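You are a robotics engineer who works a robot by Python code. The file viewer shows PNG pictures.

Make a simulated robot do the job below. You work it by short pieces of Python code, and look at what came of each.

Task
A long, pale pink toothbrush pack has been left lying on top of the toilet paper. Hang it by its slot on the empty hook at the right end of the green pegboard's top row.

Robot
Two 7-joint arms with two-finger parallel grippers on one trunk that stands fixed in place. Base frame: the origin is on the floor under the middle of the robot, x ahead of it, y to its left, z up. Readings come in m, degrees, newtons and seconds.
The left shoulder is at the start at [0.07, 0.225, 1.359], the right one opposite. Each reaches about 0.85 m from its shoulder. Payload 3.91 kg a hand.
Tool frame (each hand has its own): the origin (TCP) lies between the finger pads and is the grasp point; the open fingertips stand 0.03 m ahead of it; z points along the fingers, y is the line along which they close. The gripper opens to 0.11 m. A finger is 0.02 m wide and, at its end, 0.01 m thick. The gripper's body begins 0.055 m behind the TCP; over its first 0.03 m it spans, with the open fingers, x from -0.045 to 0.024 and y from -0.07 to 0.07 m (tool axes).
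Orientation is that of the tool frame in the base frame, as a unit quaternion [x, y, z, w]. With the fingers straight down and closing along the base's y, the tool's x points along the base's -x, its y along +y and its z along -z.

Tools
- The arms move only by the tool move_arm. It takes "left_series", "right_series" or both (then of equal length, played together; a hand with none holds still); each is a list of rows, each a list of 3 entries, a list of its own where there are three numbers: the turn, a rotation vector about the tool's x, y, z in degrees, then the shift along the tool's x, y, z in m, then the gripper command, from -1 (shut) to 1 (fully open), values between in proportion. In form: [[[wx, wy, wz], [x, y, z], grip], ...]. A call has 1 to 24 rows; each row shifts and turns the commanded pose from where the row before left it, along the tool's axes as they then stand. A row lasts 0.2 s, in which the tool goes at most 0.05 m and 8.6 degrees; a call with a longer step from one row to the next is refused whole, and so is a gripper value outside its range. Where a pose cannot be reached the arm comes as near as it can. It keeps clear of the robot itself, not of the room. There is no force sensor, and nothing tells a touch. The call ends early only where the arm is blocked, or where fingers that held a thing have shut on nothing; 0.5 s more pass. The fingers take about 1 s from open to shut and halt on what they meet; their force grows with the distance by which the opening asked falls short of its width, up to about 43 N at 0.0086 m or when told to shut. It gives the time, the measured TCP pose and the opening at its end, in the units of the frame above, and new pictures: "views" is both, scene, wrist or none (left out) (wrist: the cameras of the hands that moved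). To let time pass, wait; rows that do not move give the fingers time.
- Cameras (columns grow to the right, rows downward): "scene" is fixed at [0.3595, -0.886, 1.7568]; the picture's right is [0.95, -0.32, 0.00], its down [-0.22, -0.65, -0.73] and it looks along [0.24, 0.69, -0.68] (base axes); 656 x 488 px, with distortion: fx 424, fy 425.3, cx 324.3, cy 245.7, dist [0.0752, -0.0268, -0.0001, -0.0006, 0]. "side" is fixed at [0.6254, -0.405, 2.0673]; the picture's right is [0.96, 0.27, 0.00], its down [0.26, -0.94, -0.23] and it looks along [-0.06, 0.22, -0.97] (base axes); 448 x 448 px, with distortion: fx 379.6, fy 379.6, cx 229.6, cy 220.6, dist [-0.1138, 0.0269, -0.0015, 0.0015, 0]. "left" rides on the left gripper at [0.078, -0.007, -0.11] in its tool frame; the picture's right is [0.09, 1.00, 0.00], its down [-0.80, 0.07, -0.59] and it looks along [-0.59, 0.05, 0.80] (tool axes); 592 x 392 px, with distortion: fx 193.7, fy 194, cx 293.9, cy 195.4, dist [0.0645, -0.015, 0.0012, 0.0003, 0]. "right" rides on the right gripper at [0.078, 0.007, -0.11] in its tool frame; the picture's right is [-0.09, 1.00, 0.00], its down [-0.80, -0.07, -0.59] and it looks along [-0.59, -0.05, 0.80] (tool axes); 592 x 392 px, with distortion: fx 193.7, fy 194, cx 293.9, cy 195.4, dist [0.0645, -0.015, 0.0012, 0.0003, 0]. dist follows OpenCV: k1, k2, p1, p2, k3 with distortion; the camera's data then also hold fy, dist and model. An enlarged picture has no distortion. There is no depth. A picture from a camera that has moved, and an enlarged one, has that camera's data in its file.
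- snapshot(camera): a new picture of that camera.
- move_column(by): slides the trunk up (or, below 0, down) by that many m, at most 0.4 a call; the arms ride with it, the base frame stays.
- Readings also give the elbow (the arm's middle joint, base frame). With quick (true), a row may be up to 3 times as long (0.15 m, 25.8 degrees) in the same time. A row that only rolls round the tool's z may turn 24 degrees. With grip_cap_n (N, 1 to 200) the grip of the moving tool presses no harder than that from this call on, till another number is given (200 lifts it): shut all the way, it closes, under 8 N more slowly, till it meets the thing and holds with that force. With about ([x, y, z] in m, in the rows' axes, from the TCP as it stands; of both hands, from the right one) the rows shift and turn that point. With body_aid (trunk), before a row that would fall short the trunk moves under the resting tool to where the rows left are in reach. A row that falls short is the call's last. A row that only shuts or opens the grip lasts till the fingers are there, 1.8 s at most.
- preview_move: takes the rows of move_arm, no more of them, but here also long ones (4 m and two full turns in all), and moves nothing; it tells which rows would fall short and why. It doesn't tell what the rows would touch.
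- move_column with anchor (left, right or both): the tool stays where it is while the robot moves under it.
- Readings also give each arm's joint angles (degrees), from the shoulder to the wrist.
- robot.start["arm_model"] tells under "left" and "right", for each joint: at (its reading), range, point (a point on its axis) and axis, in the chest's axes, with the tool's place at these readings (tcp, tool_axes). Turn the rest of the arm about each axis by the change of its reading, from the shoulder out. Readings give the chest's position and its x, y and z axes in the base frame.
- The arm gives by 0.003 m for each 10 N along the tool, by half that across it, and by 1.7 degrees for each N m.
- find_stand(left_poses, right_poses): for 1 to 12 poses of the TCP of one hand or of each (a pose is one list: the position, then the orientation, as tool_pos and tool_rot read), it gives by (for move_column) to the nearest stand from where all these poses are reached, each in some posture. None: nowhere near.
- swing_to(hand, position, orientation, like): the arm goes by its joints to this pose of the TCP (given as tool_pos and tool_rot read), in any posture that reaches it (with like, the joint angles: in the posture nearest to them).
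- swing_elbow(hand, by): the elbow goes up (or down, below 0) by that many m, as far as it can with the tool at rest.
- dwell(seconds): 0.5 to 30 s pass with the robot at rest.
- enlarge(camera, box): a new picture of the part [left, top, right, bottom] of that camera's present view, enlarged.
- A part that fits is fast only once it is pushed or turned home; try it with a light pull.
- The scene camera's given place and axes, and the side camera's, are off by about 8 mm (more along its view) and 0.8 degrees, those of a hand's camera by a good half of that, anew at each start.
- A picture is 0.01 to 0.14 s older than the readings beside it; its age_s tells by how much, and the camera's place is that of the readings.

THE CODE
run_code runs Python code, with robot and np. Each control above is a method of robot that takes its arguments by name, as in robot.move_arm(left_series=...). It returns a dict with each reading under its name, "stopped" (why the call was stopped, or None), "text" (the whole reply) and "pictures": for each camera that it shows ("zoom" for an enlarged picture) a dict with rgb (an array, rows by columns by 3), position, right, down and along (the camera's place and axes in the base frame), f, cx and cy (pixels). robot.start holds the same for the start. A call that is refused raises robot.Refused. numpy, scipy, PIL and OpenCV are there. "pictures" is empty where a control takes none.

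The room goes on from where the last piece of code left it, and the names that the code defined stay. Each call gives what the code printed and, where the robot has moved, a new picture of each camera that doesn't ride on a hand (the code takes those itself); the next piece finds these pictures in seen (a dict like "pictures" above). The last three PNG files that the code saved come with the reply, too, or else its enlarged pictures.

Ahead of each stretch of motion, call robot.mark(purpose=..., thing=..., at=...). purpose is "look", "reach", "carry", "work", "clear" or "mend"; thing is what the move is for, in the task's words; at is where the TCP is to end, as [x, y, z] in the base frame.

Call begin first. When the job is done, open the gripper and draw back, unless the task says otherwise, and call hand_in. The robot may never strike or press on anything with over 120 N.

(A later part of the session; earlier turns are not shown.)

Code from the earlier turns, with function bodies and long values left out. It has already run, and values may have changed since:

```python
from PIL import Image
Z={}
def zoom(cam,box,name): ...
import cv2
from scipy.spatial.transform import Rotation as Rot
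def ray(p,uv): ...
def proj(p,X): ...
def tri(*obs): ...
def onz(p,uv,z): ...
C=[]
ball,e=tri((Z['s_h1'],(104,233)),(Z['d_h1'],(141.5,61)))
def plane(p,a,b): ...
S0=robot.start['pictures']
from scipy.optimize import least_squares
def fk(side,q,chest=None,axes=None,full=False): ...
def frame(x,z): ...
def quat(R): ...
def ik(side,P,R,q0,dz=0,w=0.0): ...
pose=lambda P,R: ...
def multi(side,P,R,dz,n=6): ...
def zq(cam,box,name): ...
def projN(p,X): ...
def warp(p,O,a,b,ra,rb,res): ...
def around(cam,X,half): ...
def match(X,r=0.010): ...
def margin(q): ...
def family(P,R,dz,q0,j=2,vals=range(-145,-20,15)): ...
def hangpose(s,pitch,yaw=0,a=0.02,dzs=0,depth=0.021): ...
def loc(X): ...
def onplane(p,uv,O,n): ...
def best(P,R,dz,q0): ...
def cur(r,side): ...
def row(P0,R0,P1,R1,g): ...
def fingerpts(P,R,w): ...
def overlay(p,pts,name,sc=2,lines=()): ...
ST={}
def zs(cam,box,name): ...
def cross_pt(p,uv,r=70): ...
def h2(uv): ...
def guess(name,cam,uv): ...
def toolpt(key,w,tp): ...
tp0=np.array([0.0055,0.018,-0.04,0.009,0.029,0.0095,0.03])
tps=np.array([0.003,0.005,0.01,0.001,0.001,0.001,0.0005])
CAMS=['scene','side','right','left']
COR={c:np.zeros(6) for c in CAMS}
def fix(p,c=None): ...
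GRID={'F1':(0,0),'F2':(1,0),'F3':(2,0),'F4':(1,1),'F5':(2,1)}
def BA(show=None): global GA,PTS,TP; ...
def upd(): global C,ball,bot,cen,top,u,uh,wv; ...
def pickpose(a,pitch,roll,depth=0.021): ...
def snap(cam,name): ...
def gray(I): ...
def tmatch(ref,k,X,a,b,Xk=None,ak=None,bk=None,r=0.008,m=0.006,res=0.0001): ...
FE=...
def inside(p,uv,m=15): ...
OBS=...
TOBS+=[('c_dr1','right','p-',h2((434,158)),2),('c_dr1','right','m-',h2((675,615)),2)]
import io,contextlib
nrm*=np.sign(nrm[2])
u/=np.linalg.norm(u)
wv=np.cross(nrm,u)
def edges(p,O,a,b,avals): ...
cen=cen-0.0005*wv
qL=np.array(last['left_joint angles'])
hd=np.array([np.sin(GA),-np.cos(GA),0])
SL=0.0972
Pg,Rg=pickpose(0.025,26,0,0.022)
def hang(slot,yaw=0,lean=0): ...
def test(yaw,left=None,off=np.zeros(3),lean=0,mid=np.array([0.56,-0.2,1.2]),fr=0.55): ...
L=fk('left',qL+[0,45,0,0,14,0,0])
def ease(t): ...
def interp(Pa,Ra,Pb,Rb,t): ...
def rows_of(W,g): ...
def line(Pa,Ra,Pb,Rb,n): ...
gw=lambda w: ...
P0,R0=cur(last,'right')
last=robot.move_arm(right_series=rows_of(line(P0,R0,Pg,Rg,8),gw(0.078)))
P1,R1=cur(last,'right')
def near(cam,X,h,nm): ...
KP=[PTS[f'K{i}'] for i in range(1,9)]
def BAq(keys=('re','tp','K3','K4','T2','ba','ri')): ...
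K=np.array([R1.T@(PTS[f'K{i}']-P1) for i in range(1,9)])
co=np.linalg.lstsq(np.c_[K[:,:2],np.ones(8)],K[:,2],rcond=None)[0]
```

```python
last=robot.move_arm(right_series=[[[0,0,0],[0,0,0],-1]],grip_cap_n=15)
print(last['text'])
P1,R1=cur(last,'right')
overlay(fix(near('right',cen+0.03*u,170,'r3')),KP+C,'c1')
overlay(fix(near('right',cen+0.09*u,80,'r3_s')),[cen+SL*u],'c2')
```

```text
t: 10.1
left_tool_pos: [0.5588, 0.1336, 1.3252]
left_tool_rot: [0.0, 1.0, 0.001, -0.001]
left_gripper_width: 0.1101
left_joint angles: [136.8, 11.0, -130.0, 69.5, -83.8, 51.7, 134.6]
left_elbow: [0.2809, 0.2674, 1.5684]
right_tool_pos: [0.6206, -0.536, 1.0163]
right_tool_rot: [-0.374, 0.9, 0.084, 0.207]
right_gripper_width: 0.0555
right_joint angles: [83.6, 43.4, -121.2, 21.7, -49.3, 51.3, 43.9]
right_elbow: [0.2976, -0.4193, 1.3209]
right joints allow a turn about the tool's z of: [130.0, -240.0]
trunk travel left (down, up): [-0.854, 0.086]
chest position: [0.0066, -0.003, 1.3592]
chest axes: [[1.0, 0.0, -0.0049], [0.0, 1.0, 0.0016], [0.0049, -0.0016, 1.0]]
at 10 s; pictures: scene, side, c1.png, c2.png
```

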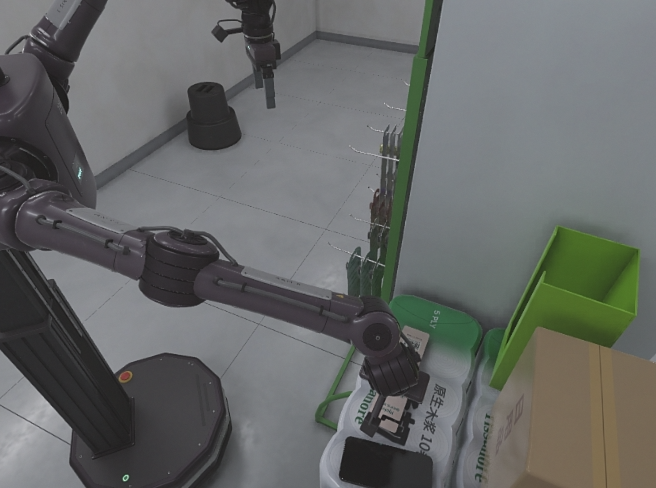

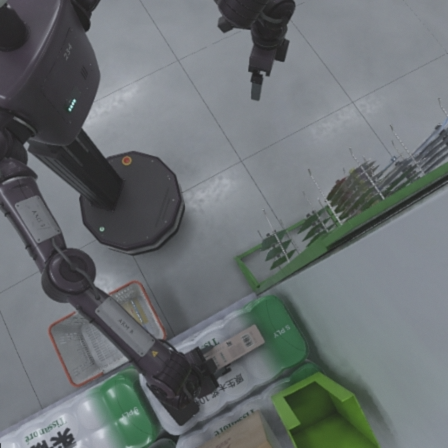

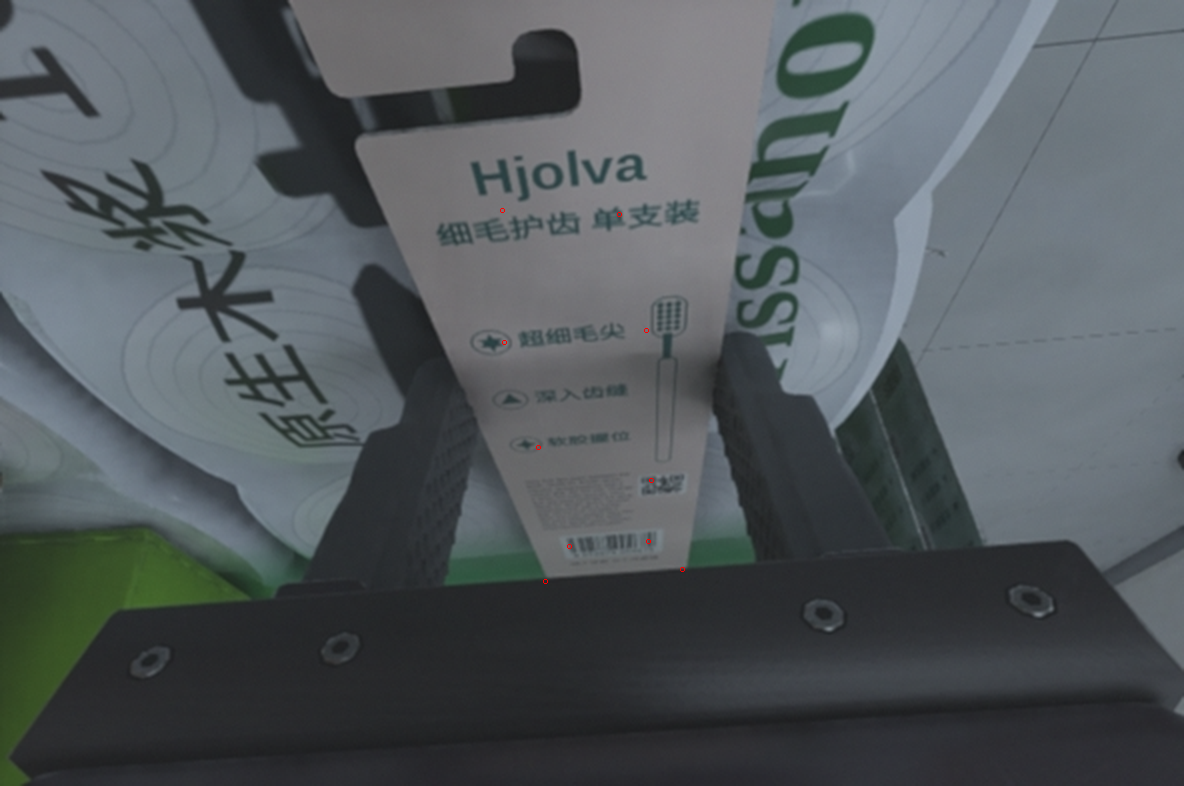

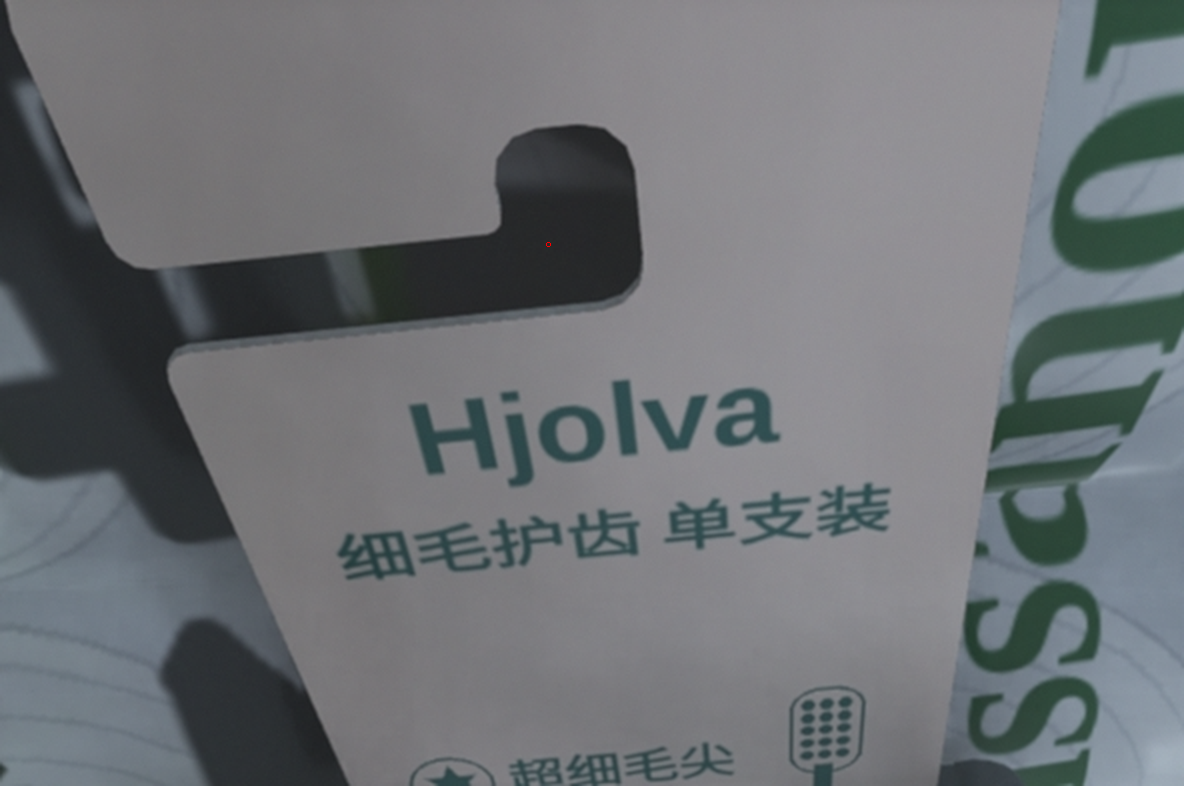

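```python
from math import comb
ball=PTS['ball'];hd=np.array([np.sin(GA),-np.cos(GA),0]);hl=np.cross([0,0,1],hd)
B=lambda s,l,z: np.array([ball[0],ball[1],0])+s*hd+l*hl+[0,0,z]
Bi=lambda X: np.array([(X-ball)@hd,(X-ball)@hl,X[2]])
# card model from the first side picture
K=np.array([PTS[f'K{i}'] for i in range(1,9)]);Kc=K.mean(0);nrm=np.linalg.svd(K-Kc)[2][2];nrm*=np.sign(nrm[2])
u=u-nrm*(u@nrm);u/=np.linalg.norm(u);wv=np.cross(nrm,u)
slot0=onplane(fix(Z['r2_s']),h2((543,220)),Kc,nrm)
for uv in [(543,129),(560,305),(470,180),(608,180),(615,260)]: d=onplane(fix(Z['r2_s']),h2(uv),Kc,nrm)-slot0;print(uv,round(d@u,4),round(d@wv,4))
Rc0=np.c_[u,np.cross(-nrm,u),-nrm]
KM={f'K{i}':Rc0.T@(PTS[f'K{i}']-slot0) for i in range(1,9)};CM=[Rc0.T@(PTS[f'C{i}']-slot0) for i in range(4)];print(CM)
Rtc=R1.T@Rc0;St=R1.T@(onplane(fix(Z['r3_s']),h2((568,216)),Kc,nrm)-P1);print(St)
def bez(Cp,t): n=len(Cp)-1;return sum(comb(n,i)*t**i*(1-t)**(n-i)*Cp[i] for i in range(n+1))
def trap(t,a=0.22):
    v=1/(1-a)
    return v*t*t/(2*a) if t<a else 1-v*(1-t)**2/(2*a) if t>1-a else v*(t-a/2)
def carry(Pa,Ra,n=24,r0=0.08,r1=0.97):
    b=Bi(P1)
    Cp=[P1,B(b[0]-0.01,b[1],1.22),B(-0.02,-0.42,1.2),B(-0.13,-0.14,1.2),Pa]
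    ts=np.linspace(0,1,400);pts=np.array([bez(Cp,t) for t in ts]);sl=np.r_[0,np.cumsum(np.linalg.norm(np.diff(pts,axis=0),axis=1))]
    W=[]
    for i in range(n+1):
        f=trap(i/n);t=np.interp(f*sl[-1],sl,ts)
        W.append((bez(Cp,t),interp(P1,R1,Pa,Ra,trap(np.clip((f-r0)/(r1-r0),0,1),0.15))[1]))
    return W
def leftW(n,m):
    PL,RL=cur(last,'left');qL=np.array(last['left_joint angles']);p0,r0=fk('left',qL)
    out=[]
    for i in range(n+1):
        p,r=fk('left',qL+np.array([0,40,0,0,14,0,0])*ease(min(1,i/m)));out.append((PL+p-p0,r@r0.T@RL))
    return out
short=lambda t:t.replace('; with body_aid the robot looks for a place from which the rows are in reach','').replace('right hand would fall short: ','').replace('another posture of the arm reaches the last pose','AP')
for lean in [0,8]:
  for yaw,yaw2 in[(20,20),(20,12),(20,8),(17,14),(14,14)]:
    for r1 in [0.97,0.7]:
        W=carry(*hang(ball-0.045*hd,yaw,lean),n=12,r1=r1)+[hang(ball,yaw,lean),hang(ball+0.07*hd-[0,0,0.01],yaw2,0),hang(ball+0.03*hd,yaw2,0)]
        print(lean,yaw,yaw2,r1,short(robot.preview_move(right_series=rows_of(W,-1),left_series=rows_of(leftW(len(W)-1,7),1))['text']))
W=carry(*hang(ball-0.045*hd,20,8))
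for P,R in W[::2]:
    cs=[Bi(P+R@(St+Rtc@c)) for c in CM];print(Bi(P),'bot',(cs[2]+cs[3])/2,'top',(cs[0]+cs[1])/2)
rs=rows_of(W,-1);print(max(np.linalg.norm(r[0]) for r in rs),max(np.linalg.norm(r[1]) for r in rs))
```

```text
(543, 129) 0.0053 -0.0008
(560, 305) -0.0056 -0.0002
(470, 180) 0.0028 0.0038
(608, 180) 0.002 -0.0041
(615, 260) -0.003 -0.004
[array([0.0173, 0.0276, 0.0052]), array([ 0.0176, -0.0286,  0.0023]), array([-0.2162,  0.0273,  0.001 ]), array([-0.2173, -0.0288,  0.0008])]
[ 0.066   0.0013 -0.0144]
0 20 20 0.97 every row is in reach
0 20 20 0.7 every row is in reach
0 20 12 0.97 every row is in reach
0 20 12 0.7 every row is in reach
0 20 8 0.97 row 14 (row 14: the arm would meet the robot's body; short by 0.006 m and 1.0 degrees; AP)
0 20 8 0.7 every row is in reach
0 17 14 0.97 row 12 (row 12: the arm would meet the robot's body; short by 0.007 m and 0.0 degrees; AP)
0 17 14 0.7 every row is in reach
0 14 14 0.97 row 10, 11, 12 (row 10: the arm would meet the robot's body; short by 0.009 m and 2.0 degrees; AP)
0 14 14 0.7 row 11, 12 (row 11: the arm would meet the robot's body; short by 0.033 m and 0.0 degrees; AP)
8 20 20 0.97 every row is in reach
8 20 20 0.7 every row is in reach
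8 20 12 0.97 every row is in reach
8 20 12 0.7 every row is in reach
8 20 8 0.97 row 14 (row 14: the arm would meet the robot's body; short by 0.006 m and 1.0 degrees; AP)
8 20 8 0.7 row 14 (row 14: the arm would meet the robot's body; short by 0.005 m and 1.0 degrees; AP)
8 17 14 0.97 every row is in reach
8 17 14 0.7 every row is in reach
8 14 14 0.97 row 11 (row 11: the arm would meet the robot's body; short by 0.01 m and 0.0 degrees; AP)
8 14 14 0.7 row 11 (row 11: the arm would meet the robot's body; short by 0.007 m and 0.0 degrees; AP)
[ 0.2818 -0.4323  1.0163] bot [ 0.2823 -0.2815  0.9911] top [ 0.2806 -0.5156  0.9975]
[ 0.2805 -0.4323  1.0307] bot [ 0.2811 -0.2814  1.0055] top [ 0.2793 -0.5155  1.0119]
[ 0.2691 -0.4314  1.0724] bot [ 0.2697 -0.2806  1.0473] top [ 0.2679 -0.5147  1.0536]
[ 0.2269 -0.4239  1.1276] bot [ 0.2178 -0.2747  1.0953] top [ 0.2333 -0.5077  1.1127]
[ 0.1634 -0.4034  1.1639] bot [ 0.1312 -0.264   1.1099] top [ 0.1889 -0.4848  1.1623]
[ 0.0977 -0.3698  1.1828] bot [ 0.0486 -0.2482  1.1042] top [ 0.1391 -0.443   1.1975]
[ 0.0369 -0.3244  1.1912] bot [-0.0198 -0.2265  1.0883] top [ 0.0889 -0.3841  1.2232]
[-0.0149 -0.2684  1.1927] bot [-0.0693 -0.1977  1.0685] top [ 0.041  -0.3109  1.2414]
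[-0.0547 -0.2035  1.1893] bot [-0.0972 -0.1609  1.0487] top [-0.0019 -0.2265  1.2523]
[-0.0791 -0.1317  1.1817] bot [-0.1013 -0.1154  1.0313] top [-0.0361 -0.1351  1.2554]
[-0.0841 -0.0625  1.1704] bot [-0.0884 -0.0618  1.0176] top [-0.051  -0.0534  1.2486]
[-0.076  -0.0211  1.1605] bot [-0.0778 -0.0223  1.0076] top [-0.0444 -0.0104  1.2391]
[-0.071  -0.0082  1.1566] bot [-0.0728 -0.0093  1.0036] top [-0.0394  0.0026  1.2351]
9.031508175223994 0.038190291626570054
at 10 s; pictures: scene, side
```

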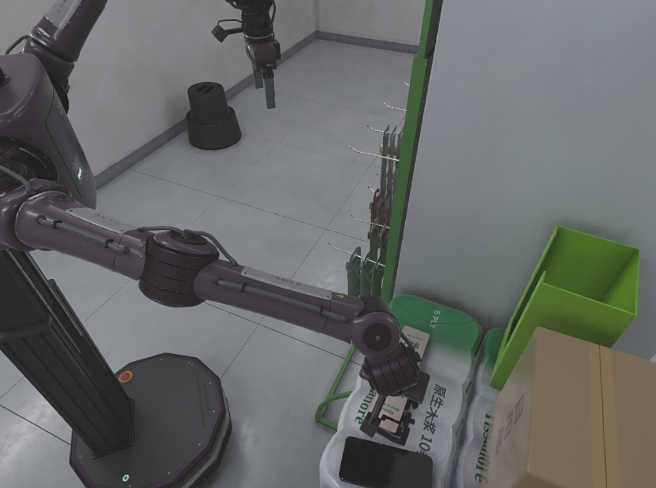

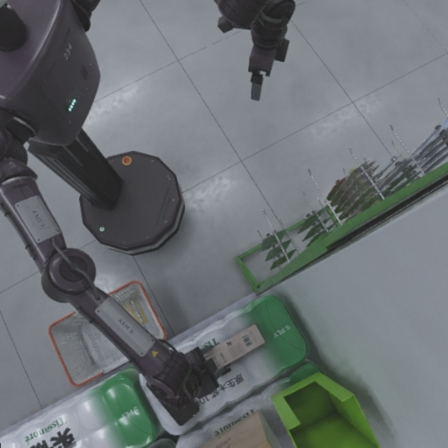

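```python
YAW,LEAN=19,8
hy=Rot.from_rotvec([0,0,np.radians(10)]).apply(hd)
Pa,Ra=hang(ball-0.03*hy+[0,0,0.006],YAW,LEAN)
W=carry(Pa,Ra,24,0.04,1.0)
rs=rows_of(W,-1);ls=rows_of(leftW(24,14),1)
print(max(np.linalg.norm(r[0]) for r in rs),max(np.linalg.norm(r[1]) for r in rs),max(np.linalg.norm(r[0]) for r in ls))
for P,R in W[:8]+W[-5:]:
    cs=[Bi(P+R@(St+Rtc@c)) for c in CM];print(Bi(P),'minz',round(min(c[2] for c in cs),3),'top',cs[0],cs[1])
pv=robot.preview_move(right_series=rs,left_series=ls)['text'];print(pv)
if pv.startswith('every') and max(np.linalg.norm(r[0]) for r in rs)<8.6:
    robot.mark(purpose='carry',thing='pale pink toothbrush pack',at=[float(v) for v in Pa])
    last=robot.move_arm(right_series=rs,left_series=ls)
    print(last['text']);P2,R2=cur(last,'right');print('err',P2-Pa,np.degrees(Rot.from_matrix(Ra.T@R2).as_rotvec()))
    sl=P2+R2@St;cs=[P2+R2@(St+Rtc@c) for c in CM]
    overlay(fix(snap('right','r4')),[sl,ball]+cs,'c1')
    overlay(fix(near('scene',sl,55,'s4')),[sl,ball]+cs,'c2')
    overlay(fix(near('side',sl,37,'d4')),[sl,ball]+cs,'c3')
```

```text
8.327169825642999 0.03781850255015631 4.181143600605927
[ 0.2818 -0.4323  1.0163] minz 0.991 top [ 0.2525 -0.5153  0.9959] [ 0.3087 -0.5158  0.999 ]
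[ 0.2816 -0.4323  1.0199] minz 0.995 top [ 0.2523 -0.5153  0.9995] [ 0.3085 -0.5158  1.0026]
[ 0.2805 -0.4323  1.0306] minz 1.005 top [ 0.2512 -0.5153  1.0102] [ 0.3075 -0.5158  1.0133]
[ 0.2773 -0.4321  1.0482] minz 1.023 top [ 0.248  -0.5151  1.0278] [ 0.3042 -0.5156  1.0309]
[ 0.2693 -0.4314  1.0719] minz 1.045 top [ 0.2412 -0.5149  1.0518] [ 0.2974 -0.5147  1.0555]
[ 0.2533 -0.4292  1.0998] minz 1.069 top [ 0.229  -0.5142  1.0808] [ 0.285  -0.5118  1.0862]
[ 0.2279 -0.4242  1.1268] minz 1.086 top [ 0.2115 -0.5115  1.1105] [ 0.2667 -0.5044  1.1194]
[ 0.1976 -0.4158  1.1478] minz 1.095 top [ 0.1914 -0.5051  1.1359] [ 0.2446 -0.4918  1.1487]
[-0.0736 -0.0657  1.1745] minz 1.021 top [-0.0294 -0.0855  1.2507] [-0.048  -0.0324  1.2535]
[-0.0682 -0.0417  1.1698] minz 1.017 top [-0.0253 -0.0589  1.2474] [-0.0455 -0.0063  1.2487]
[-0.062  -0.0253  1.1659] minz 1.013 top [-0.0196 -0.0415  1.2441] [-0.0405  0.0108  1.2449]
[-0.0574 -0.016   1.1634] minz 1.01 top [-0.0151 -0.0319  1.2417] [-0.0361  0.0203  1.2423]
[-0.0557 -0.0129  1.1626] minz 1.009 top [-0.0134 -0.0289  1.2408] [-0.0344  0.0234  1.2415]
every row is in reach
t: 16.0
left_tool_pos: [0.5883, 0.3405, 1.3317]
left_tool_rot: [-0.156, 0.942, -0.284, 0.087]
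left_gripper_width: 0.1101
left_joint angles: [136.7, 51.4, -129.0, 70.4, -70.3, 50.9, 134.9]
left_elbow: [0.2131, 0.4472, 1.4966]
right_tool_pos: [0.674, 0.0018, 1.1649]
right_tool_rot: [0.868, -0.197, 0.444, 0.1]
right_gripper_width: 0.0555
right_joint angles: [108.0, -14.1, -125.7, 60.0, -73.1, -18.7, 11.3]
right_elbow: [0.3444, -0.1353, 1.4401]
left joints allow a turn about the tool's z of: [310.0, -40.0]
right joints allow a turn about the tool's z of: [350.0, -50.0]
trunk travel left (down, up): [-0.854, 0.086]
chest position: [0.0066, 0.0035, 1.3595]
chest axes: [[1.0, 0.0, -0.0046], [0.0, 1.0, -0.0021], [0.0046, 0.0021, 1.0]]
err [-0.0015  0.0023  0.0023] [0.1942 0.2369 0.0876]
at 16 s; pictures: scene, side, c1.png, c2.png, c3.png
```

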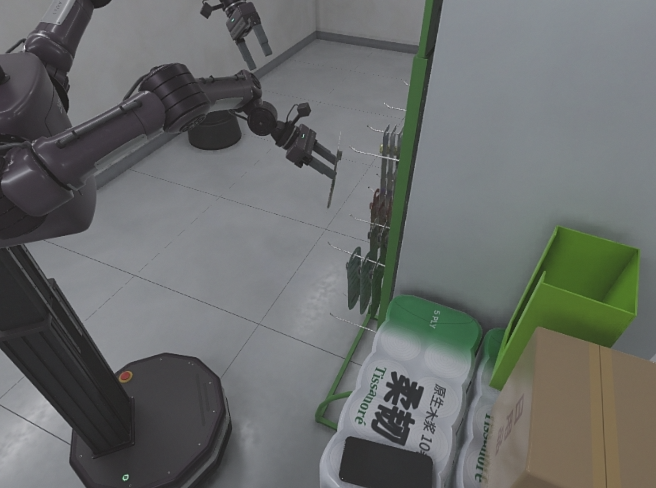

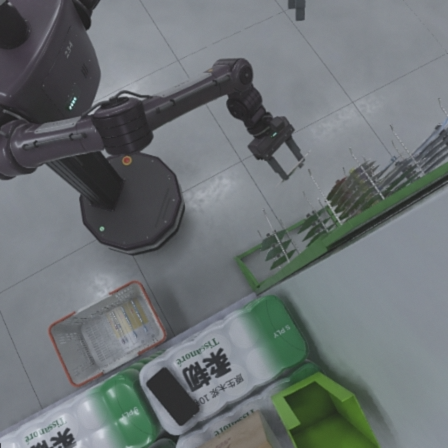

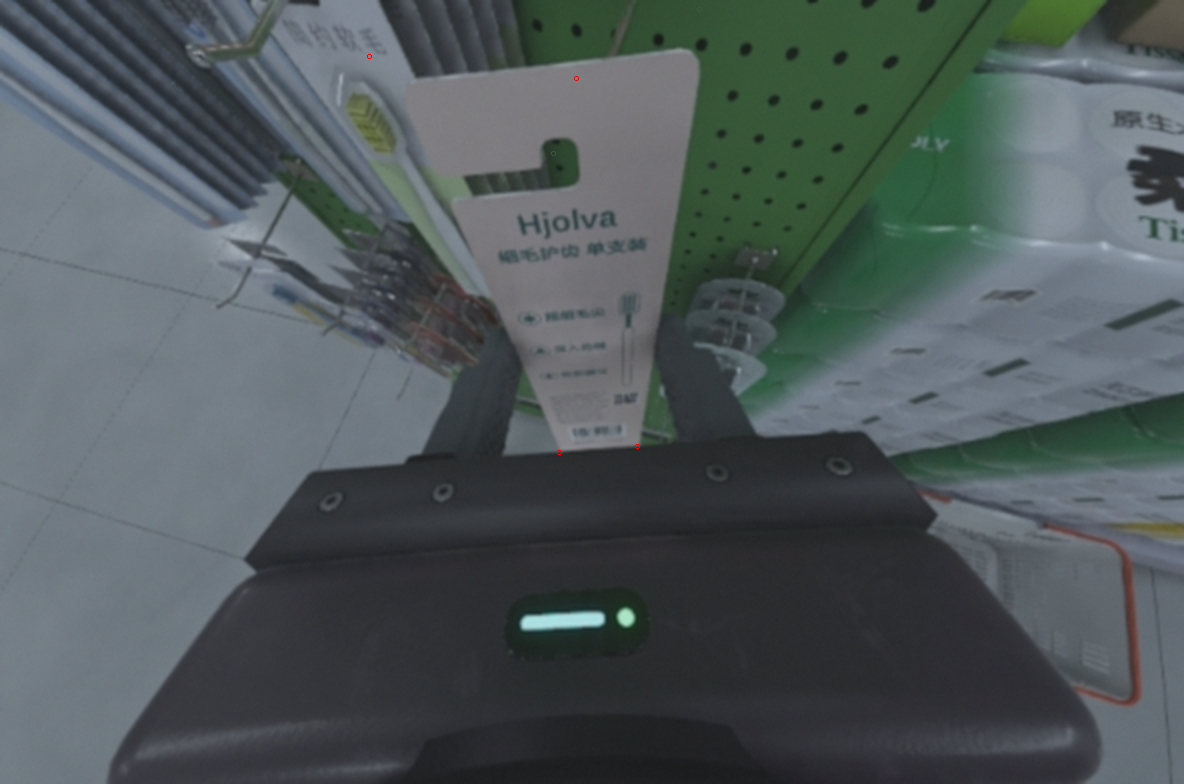

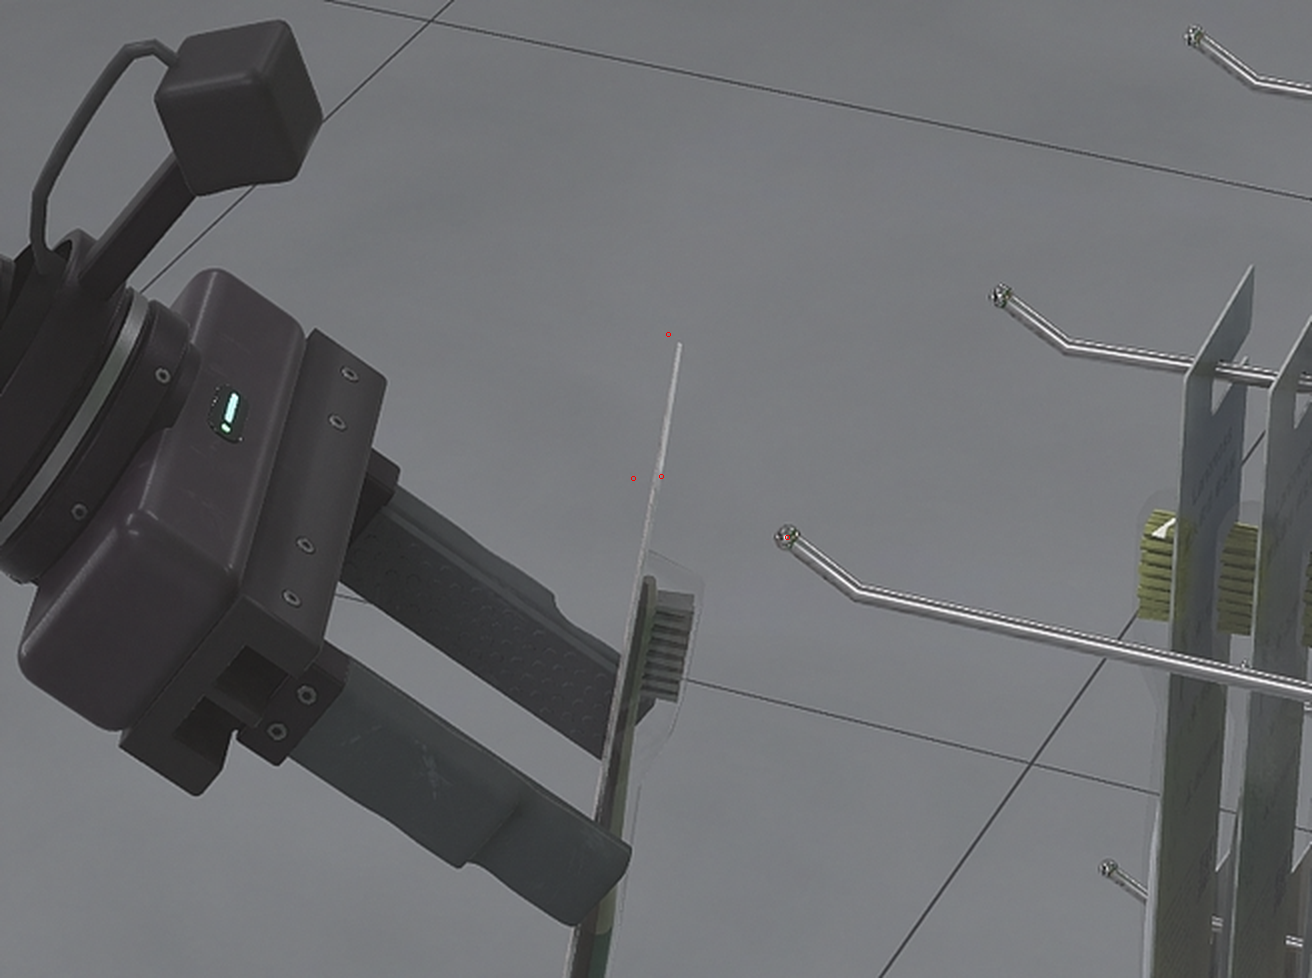

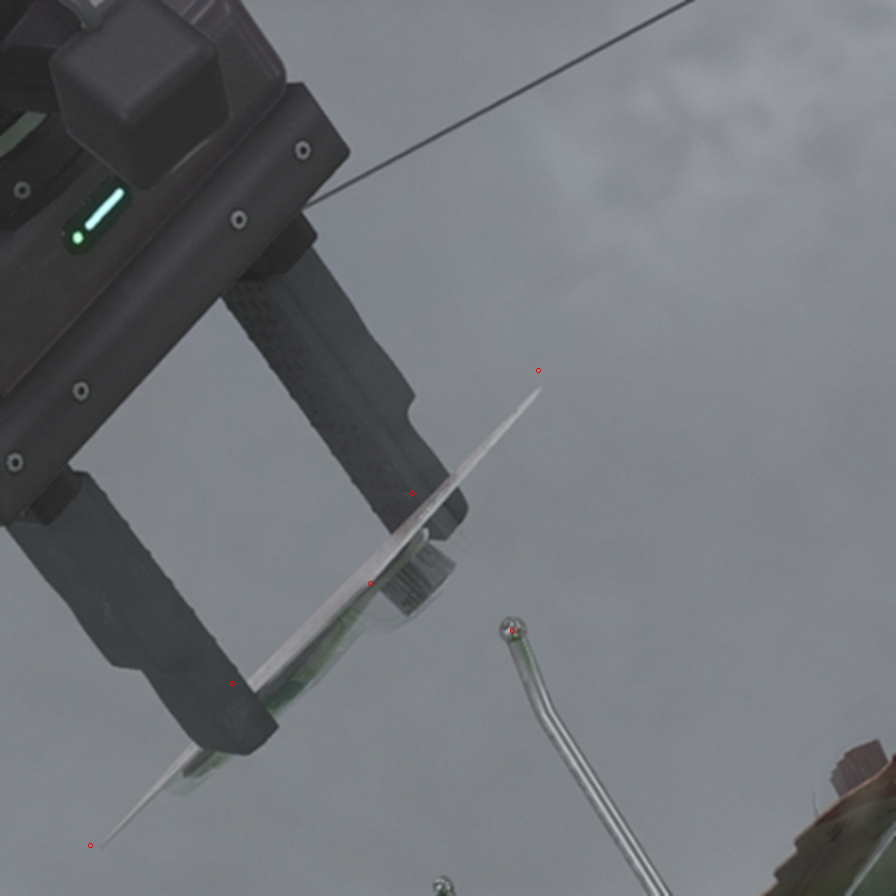

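```python
zs('right',[200,0,370,113],'r4_s');zs('right',[230,130,370,223],'r4_m');zs('right',[60,0,160,66],'r4_h2');zs('right',[150,200,440,392],'r4_b')
near('side',ball+0.06*hl+0.03*hd,50,'d4b')
overlay(fix(Z['r4_s']),[sl,ball],'c1')
A=np.array(Image.fromarray(Z['r4_h2']['rgb']));Bm=Z['d4b']['rgb']
Image.fromarray(np.hstack([np.pad(A,((0,448-A.shape[0]),(0,0),(0,0))),Bm])).save('c2.png')
overlay(fix(Z['r4_b']),[],'c3')
```

```text
at 16 s; pictures: c1.png, c2.png, c3.png
```

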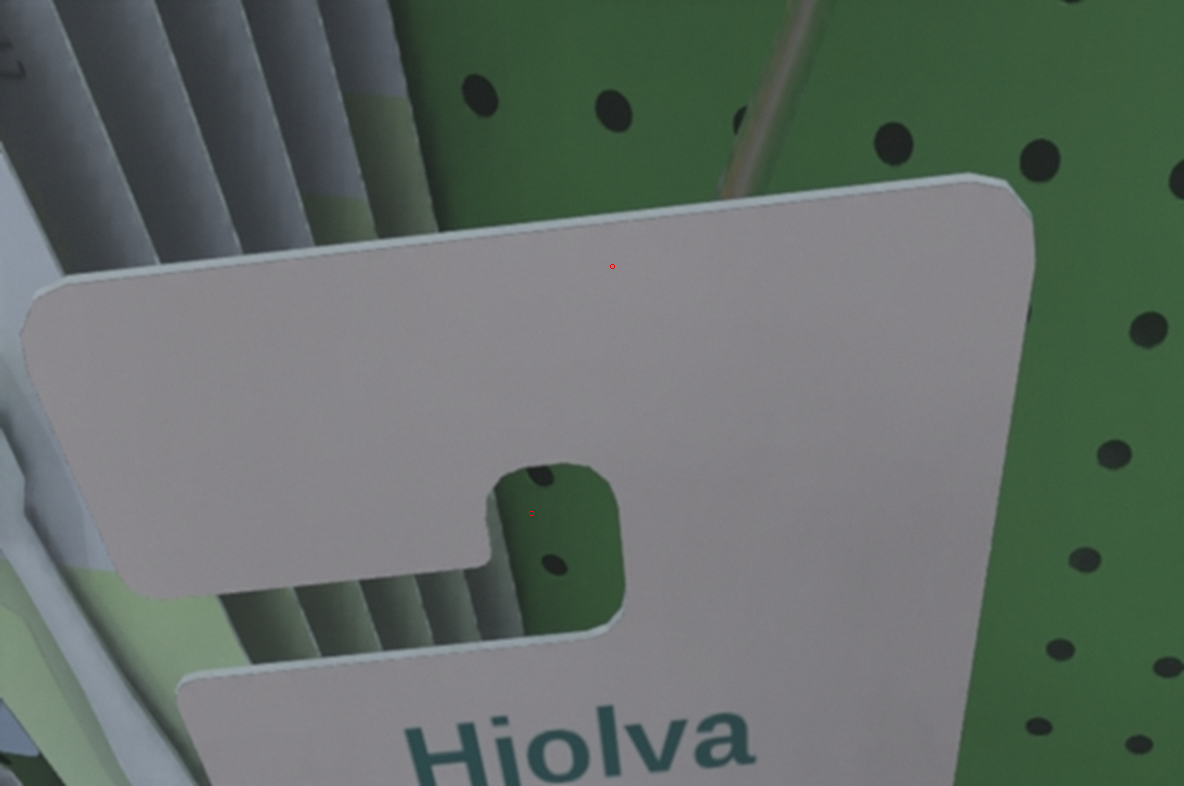

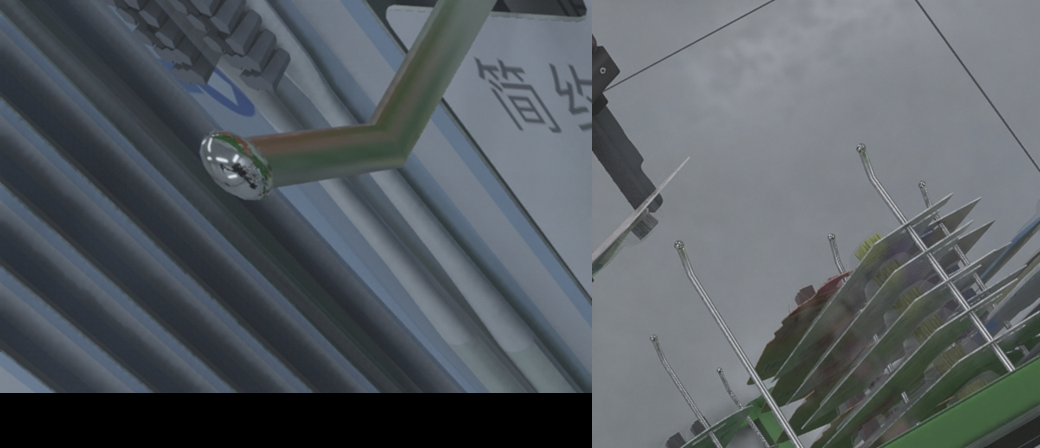

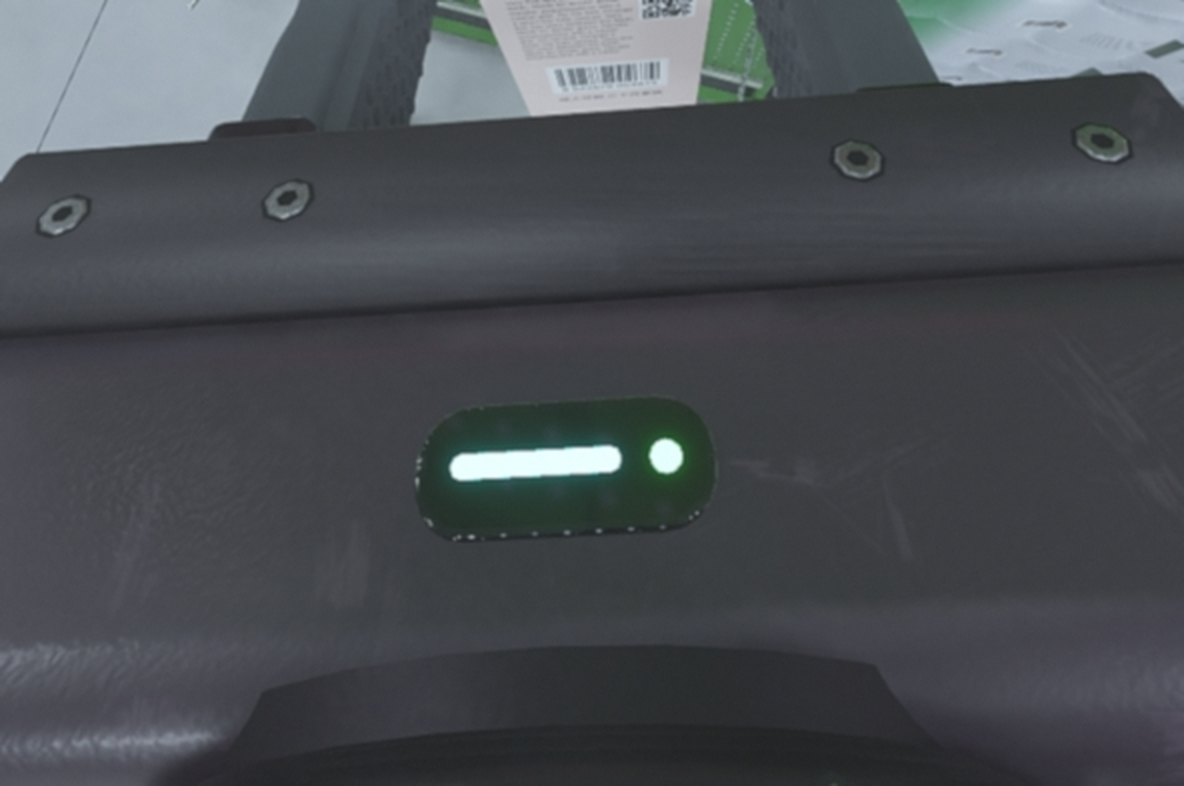

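```python
OBS+=[('s4','ball',h2((787,537)),0.7),('d4','ball',h2((512.5,629.5)),0.7),
      ('s4','ball2',h2((1002,296)),0.7),('d4b','ball2',(861-592,148),0.7),('r4_h2','ball2',(236,166),1.5),
      ('s4','bend2',h2((1067,346)),1.5),('d4b','bend2',(869-592,174),2),('r4_h2','bend2',(390,144),2),
      ('s4','bend',h2((858,592)),1.5),('d4','bend',h2((547,716)),2)]
for i,(a,b,c) in enumerate([((63,215),(349,374),(303,150)),((288,199),(337,422),(239,219)),((857,159),(305,545),(81,391)),((1102,142),(291,597),(15,462)),((666,455),(226,430),(77,238))]):
    OBS+=[('r4_b',f'S{i}',h2(a),1.5),('s4',f'S{i}',h2(b),0.8),('d4',f'S{i}',h2(c),0.7)]
TOBS+=[('s4','right','scrC',h2((307,695)),1),('s4','right','scrD',h2((277,732)),1)]
SC={}
def skey(k,h): return (round(ST[k]['t'],1),h)
def fixs(k,cor=None,sc=None):
    p=Z[k];c=p['cam'];q=fix(p,None if cor is None else cor[c]);sc=SC if sc is None else sc
    if c in('left','right') and skey(k,c) in sc:
        d=sc[skey(k,c)];P=np.array(ST[k][c+'_tool_pos']);M=Rot.from_rotvec(d[3:]).as_matrix()
        q['position']=P+d[:3]+M@(q['position']-P)
        for a in('right','down','along'):q[a]=M@q[a]
    return q
def BA():
    global PTS,TP,GA,SC
    names=sorted({o[1] for o in OBS if o[1] not in GRID})
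    X0=np.array([tri(*[(fix(Z[o[0]]),o[2]) for o in OBS if o[1]==n])[0] for n in names])
    pics={o[0] for o in OBS}|{o[0] for o in TOBS}
    sk=sorted({skey(k,Z[k]['cam']) for k in pics if Z[k]['cam'] in('left','right')}|{skey(o[0],o[1]) for o in TOBS});n0=35+6*len(sk)
    def f(x):
        cor={c:x[6*i:6*i+6] for i,c in enumerate(CAMS)};tp=x[24:31];gx,gy,ga,gp=x[31:35];X=dict(zip(names,x[n0:].reshape(-1,3)))
        sc=dict(zip(sk,x[35:n0].reshape(-1,6)))
        for n,(i,j) in GRID.items(): X[n]=np.array([gx+gp*(i*np.cos(ga)-j*np.sin(ga)),gy+gp*(i*np.sin(ga)+j*np.cos(ga)),0])
        F={k:fixs(k,cor,sc) for k in pics}
        r=[(projN(F[k],X[n])-uv)/s for k,n,uv,s in OBS]
        for k,h,key,uv,s in TOBS:
            P,R=cur(ST[k],h);d=sc[skey(k,h)];r.append((projN(F[k],P+d[:3]+Rot.from_rotvec(d[3:]).apply(R@toolpt(key,ST[k][h+'_gripper_width'],tp)))-uv)/s)
        for c in CAMS:
            k=1 if c in('scene','side') else 0.6
            r.append(cor[c]/(k*np.array([.006,.006,.01,.009,.009,.009])))
        for d in sc.values(): r.append(d/np.array([.0004]*3+[.0015]*3))
        r.append((tp-tp0)/tps);r.append(np.array([(gp-0.8)/0.001]))
        return np.concatenate(r)
    s=least_squares(f,np.r_[np.concatenate([COR[c] for c in CAMS]),TP,0.474,0.45,GA,0.8,np.zeros(6*len(sk)),X0.ravel()],x_scale=0.01,loss='soft_l1',f_scale=1.5,max_nfev=25)
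    sd=np.sqrt(np.diag(np.linalg.inv(s.jac.T@s.jac)))
    for i,c in enumerate(CAMS):COR[c]=s.x[6*i:6*i+6];print(c,COR[c][:3],np.degrees(COR[c][3:]))
    SC=dict(zip(sk,s.x[35:n0].reshape(-1,6)))
    for k in SC:print('sc',k,SC[k])
    TP=s.x[24:31];PTS=dict(zip(names,s.x[n0:].reshape(-1,3)));GA=s.x[33];print('tp',TP,'grid',s.x[31:35],np.degrees(GA),'cost',s.cost,len(s.fun)-len(s.x))
    for n,d in zip(names,sd[n0:].reshape(-1,3)):print(n,PTS[n],d)
    for o,r in zip(OBS+TOBS,s.fun[:2*(len(OBS)+len(TOBS))].reshape(-1,2)):
        if np.linalg.norm(r)>1.5:print('res',o[:3],r)
BAq(('re','tp','ba','be','ri','sc','si'))
for i in range(5):print(R2.T@(PTS[f'S{i}']-P2))
ball=PTS['ball'];print('bend',Bi(PTS['bend']),Bi(PTS['ball2']),Bi(PTS['bend2']))
o1,n1=plane(fixs('s_h1'),(158,274),(543,358));o2,n2=plane(fixs('d_h1'),(159,106),(336,384));o3,n3=plane(fixs('r4_s'),h2((742,195)),h2((811,0)))
d=np.cross(n1,n2);d/=np.linalg.norm(d);d*=np.sign(d@hd);print('shaft',d@hd,d@hl,d[2])
for s_ in[0.02,0.05,0.08,0.12]:
    X=np.linalg.solve(np.array([n1,n2,hd]),[n1@o1,n2@o2,hd@ball+s_]);print(Bi(X),'off wrist plane',(X-o3)@n3)
```

```text
scene [-0.0025 -0.0027  0.0072] [-0.2536  0.2487  0.6599]
side [ 0.0022 -0.0023  0.0087] [ 0.307   0.2712 -0.0774]
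right [ 0.0004  0.0017 -0.0013] [0.0248 0.4623 0.4342]
sc (0.0, 'left') [-0.0005  0.0004 -0.0002  0.0001 -0.0004  0.0002]
sc (0.0, 'right') [ 0.0001 -0.0001 -0.0001  0.0008  0.0018  0.001 ]
sc (5.2, 'right') [ 0.      0.0004 -0.0001  0.0003  0.0002 -0.0001]
sc (7.4, 'left') [-0.     -0.      0.     -0.0004  0.     -0.0002]
sc (7.4, 'right') [-0.0003 -0.0003 -0.0002  0.0001 -0.0002  0.    ]
sc (16.0, 'right') [ 0.0008 -0.0004  0.0014  0.0012 -0.001   0.0001]
tp [ 0.0055  0.0203 -0.0488  0.0105  0.0308  0.0096  0.0313] grid [0.4703 0.448  0.7934 0.7982] 45.45567566367122 cost 49.03897103364267 157
ball [ 0.7233 -0.0308  1.2168] [0.0005 0.0006 0.0008]
ball2 [0.8095 0.0557 1.2119] [0.0007 0.0007 0.0008]
bend [ 0.7345 -0.043   1.2087] [0.0008 0.0013 0.0014]
bend2 [0.8197 0.0432 1.2039] [0.001  0.0007 0.0009]
res ('d4b', 'bend2', (277, 174)) [0.4451 1.9506]
res ('c_dl', 'left', 'tipO') [-0.219  -1.5143]
res ('r0_a', 'right', 'm+') [2.6265 1.2565]
res ('r0_a', 'right', 'm-') [2.4252 1.2991]
res ('c_dr1', 'right', 'p-') [1.3645 1.3613]
res ('s4', 'right', 'scrD') [ 0.781  -1.3526]
[ 0.0225 -0.0439 -0.0634]
[ 0.0226 -0.0233 -0.0636]
[ 0.0224  0.0266 -0.0636]
[ 0.0224  0.0471 -0.0638]
[ 0.0236  0.0081 -0.0873]
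bend [ 0.0166 -0.0008  1.2087] [0.0005 0.1222 1.2119] [0.0166 0.1204 1.2039]
shaft 0.9988920058385592 -0.029384416342616165 0.036760260445532544
[ 0.02   -0.0011  1.2089] off wrist plane -0.00010365264915860255
[ 0.05  -0.002  1.21 ] off wrist plane 0.0002897092334647529
[ 0.08   -0.0029  1.2111] off wrist plane 0.0006830711160880035
[ 0.12   -0.0041  1.2125] off wrist plane 0.0012075536262524896
at 16 s; pictures: none, as the robot has not moved
```

```python
import types
def patch(fn,m):
    def rec(co): return co.replace(co_consts=tuple(rec(c) if isinstance(c,types.CodeType) else m.get(c,c) if isinstance(c,float) else c for c in co.co_consts))
    fn.__code__=rec(fn.__code__)
patch(BA,{.0004:.0015,.0015:.004})   # looser prior on each pose reading in my own fit
BAq(('re','tp','ba','be','ri','sc','si'))
ball=PTS['ball'];print('bend',Bi(PTS['bend']),Bi(PTS['ball2']),Bi(PTS['bend2']))
pl=[plane(fixs('s_h1'),(158,274),(543,358)),plane(fixs('d_h1'),(159,106),(336,384)),plane(fixs('r4_s'),h2((742,195)),h2((811,0)))]
for s_ in[0.02,0.05,0.08,0.12]:
    X=np.linalg.lstsq(np.array([n for o,n in pl]+[hd]),[n@o for o,n in pl]+[hd@ball+s_],rcond=None)[0];print(Bi(X)-[0,0,ball[2]],[round((X-o)@n,4) for o,n in pl])
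# card model
K=np.array([PTS[f'K{i}'] for i in range(1,9)]);Kc=K.mean(0);nrm=np.linalg.svd(K-Kc)[2][2];nrm*=np.sign(nrm[2]);print('flat',(K-Kc)@nrm)
u=u-nrm*(u@nrm);u/=np.linalg.norm(u);wv=np.cross(nrm,u)
E=edges(Z['d_pack'],cen-nrm*((cen-Kc)@nrm),u,wv,[-0.1,-0.07,-0.04,0.0,0.06,0.08,0.105]);co=np.polyfit(E[:,0],(E[:,1]+E[:,2])/2,1);print(co,(E[:,2]-E[:,1]).mean())
u=u+co[0]*wv;u/=np.linalg.norm(u);wv=np.cross(nrm,u)
Rc0=np.c_[u,np.cross(-nrm,u),-nrm]
pp=[onplane(fixs('r2_s'),h2(uv),Kc,nrm) for uv in [(543,129),(560,305),(470,180),(608,180),(615,260)]]
slot0=Kc+u*(((pp[0]+pp[1])/2-Kc)@u)+wv*(((pp[2]+pp[3])/2-Kc)@wv)
print([Rc0.T@(p-slot0) for p in pp])
KM={f'K{i}':Rc0.T@(onplane(fixs('d_pack'),[o for o in OBS if o[0]=='d_pack' and o[1]==f'K{i}'][0][2],Kc,nrm)-slot0) for i in range(1,9)}
REF=fixs('d_pack')
def cardpose(pics,S,Rc,extra=()):
    for it in range(2):
        ob=[]
        for n,m in KM.items():
            for k in pics:
                F=fixs(k);X=S+Rc@m
                if not inside(F,projN(F,X),35): continue
                r,mm,res=0.007,0.007,1e-4
                T=gray(warp(REF,slot0+Rc0@m,Rc0[:,0],Rc0[:,1],(-r,r),(-r,r),res));I=gray(warp(F,X,Rc[:,0],Rc[:,1],(-r-mm,r+mm),(-r-mm,r+mm),res))
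                _,mx,_,l=cv2.minMaxLoc(cv2.matchTemplate(cv2.GaussianBlur(I,(0,0),4),cv2.GaussianBlur(T,(0,0),2),cv2.TM_CCOEFF_NORMED))
                if mx>0.8: ob.append((F,m,projN(F,X+(l[0]*res-mm)*Rc[:,0]+(l[1]*res-mm)*Rc[:,1])))
        ob+=list(extra)
        f=lambda x:np.concatenate([projN(F,S+x[:3]+Rc@Rot.from_rotvec(x[3:]).apply(m))-uv for F,m,uv in ob])
        s=least_squares(f,np.zeros(6),x_scale=0.01);S=S+s.x[:3];Rc=Rc@Rot.from_rotvec(s.x[3:]).as_matrix()
    print(len(ob),'rms',np.sqrt(np.mean(s.fun**2)))
    return S,Rc
zs('right',[200,50,370,163],'r4_t')
S4,Rc4=cardpose(['r4_t','r4_m'],sl,R2@Rtc,[(fixs('r4_s'),np.zeros(3),np.array(h2((555,552))))])
print('slot-ball',Bi(S4)-[0,0,ball[2]],'in tool',R2.T@(S4-P2),np.degrees(Rot.from_matrix(R2.T@Rc4).as_rotvec()))
OUT=[np.array(v) for v in[(0.0175,-0.028,0),(0.0175,0.028,0),(-0.217,0.028,0),(-0.217,-0.028,0),(0.0175,-0.028,0)]]
POC=[np.array(v) for v in[(0.0055,-0.004,0),(0.0055,0.004,0),(-0.0055,0.004,0),(-0.0055,-0.004,0),(0.0055,-0.004,0)]]
for k,nm in[('r4_s','c1'),('s4','c2'),('d4','c3')]: overlay(fixs(k),[S4,ball],nm,lines=[[S4+Rc4@v for v in OUT],[S4+Rc4@v for v in POC]])
```

```text
scene [-0.0022 -0.0023  0.0072] [-0.1899  0.2201  0.6376]
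side [ 0.001  -0.0007  0.0088] [ 0.4     0.3299 -0.126 ]
right [ 0.0005  0.0026 -0.0016] [-0.0187  0.4914  0.3886]
sc (0.0, 'left') [-0.0012  0.0016 -0.0011 -0.0002 -0.0009  0.0025]
sc (0.0, 'right') [ 0.0001 -0.0007  0.0003  0.0024  0.0034  0.0004]
sc (5.2, 'right') [ 0.0002  0.0009 -0.0008 -0.0005  0.0003 -0.0006]
sc (7.4, 'left') [ 0.0001 -0.0002  0.0003 -0.0017 -0.0005  0.0002]
sc (7.4, 'right') [-0.0005 -0.0004 -0.0003  0.0005 -0.0004  0.0001]
sc (16.0, 'right') [ 0.0015 -0.0014  0.0031  0.0039 -0.0034 -0.0002]
tp [ 0.0055  0.0219 -0.0502  0.0108  0.0299  0.0095  0.0301] grid [0.4704 0.4507 0.7942 0.7993] 45.50246217179947 cost 30.165303660258086 157
ball [ 0.7227 -0.0313  1.2182] [0.001  0.0011 0.0011]
ball2 [0.8088 0.0549 1.2139] [0.0012 0.0013 0.0011]
bend [ 0.734  -0.0435  1.2101] [0.0012 0.0016 0.0015]
bend2 [0.8189 0.0424 1.206 ] [0.0014 0.0013 0.0012]
res ('d4b', 'bend2', (277, 174)) [0.443  1.9564]
res ('c_dl', 'left', 'tipO') [-0.0345 -2.2329]
res ('r0_a', 'right', 'm+') [1.624  0.4292]
res ('c_dr1', 'right', 'p-') [1.0207 1.3935]
bend [ 0.0166 -0.0008  1.2101] [0.0006 0.1218 1.2139] [0.0166 0.12   1.206 ]
[ 0.02   -0.0012 -0.0079] [np.float64(0.0), np.float64(0.0001), np.float64(-0.0001)]
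[ 0.05   -0.0018 -0.007 ] [np.float64(-0.0), np.float64(-0.0001), np.float64(0.0001)]
[ 0.08   -0.0024 -0.0061] [np.float64(-0.0), np.float64(-0.0003), np.float64(0.0003)]
[ 0.12   -0.0032 -0.0049] [np.float64(-0.0), np.float64(-0.0006), np.float64(0.0006)]
flat [ 0.      0.0001 -0.0001 -0.0001 -0.0001 -0.0001  0.      0.0001]
[ 0.0007 -0.0001] 0.05581428571428572
[array([0.0055, 0.0007, 0.    ]), array([-0.0055,  0.0001,  0.    ]), array([ 0.0031, -0.004 , -0.    ]), array([ 0.0022,  0.004 , -0.    ]), array([-0.0029,  0.0039,  0.    ])]
8 rms 0.4008749289790873
slot-ball [-0.0286 -0.0039  0.0083] in tool [ 0.0675  0.0031 -0.0118] [ 0.1716 27.7388  0.4085]
at 16 s; pictures: c1.png, c2.png, c3.png
```

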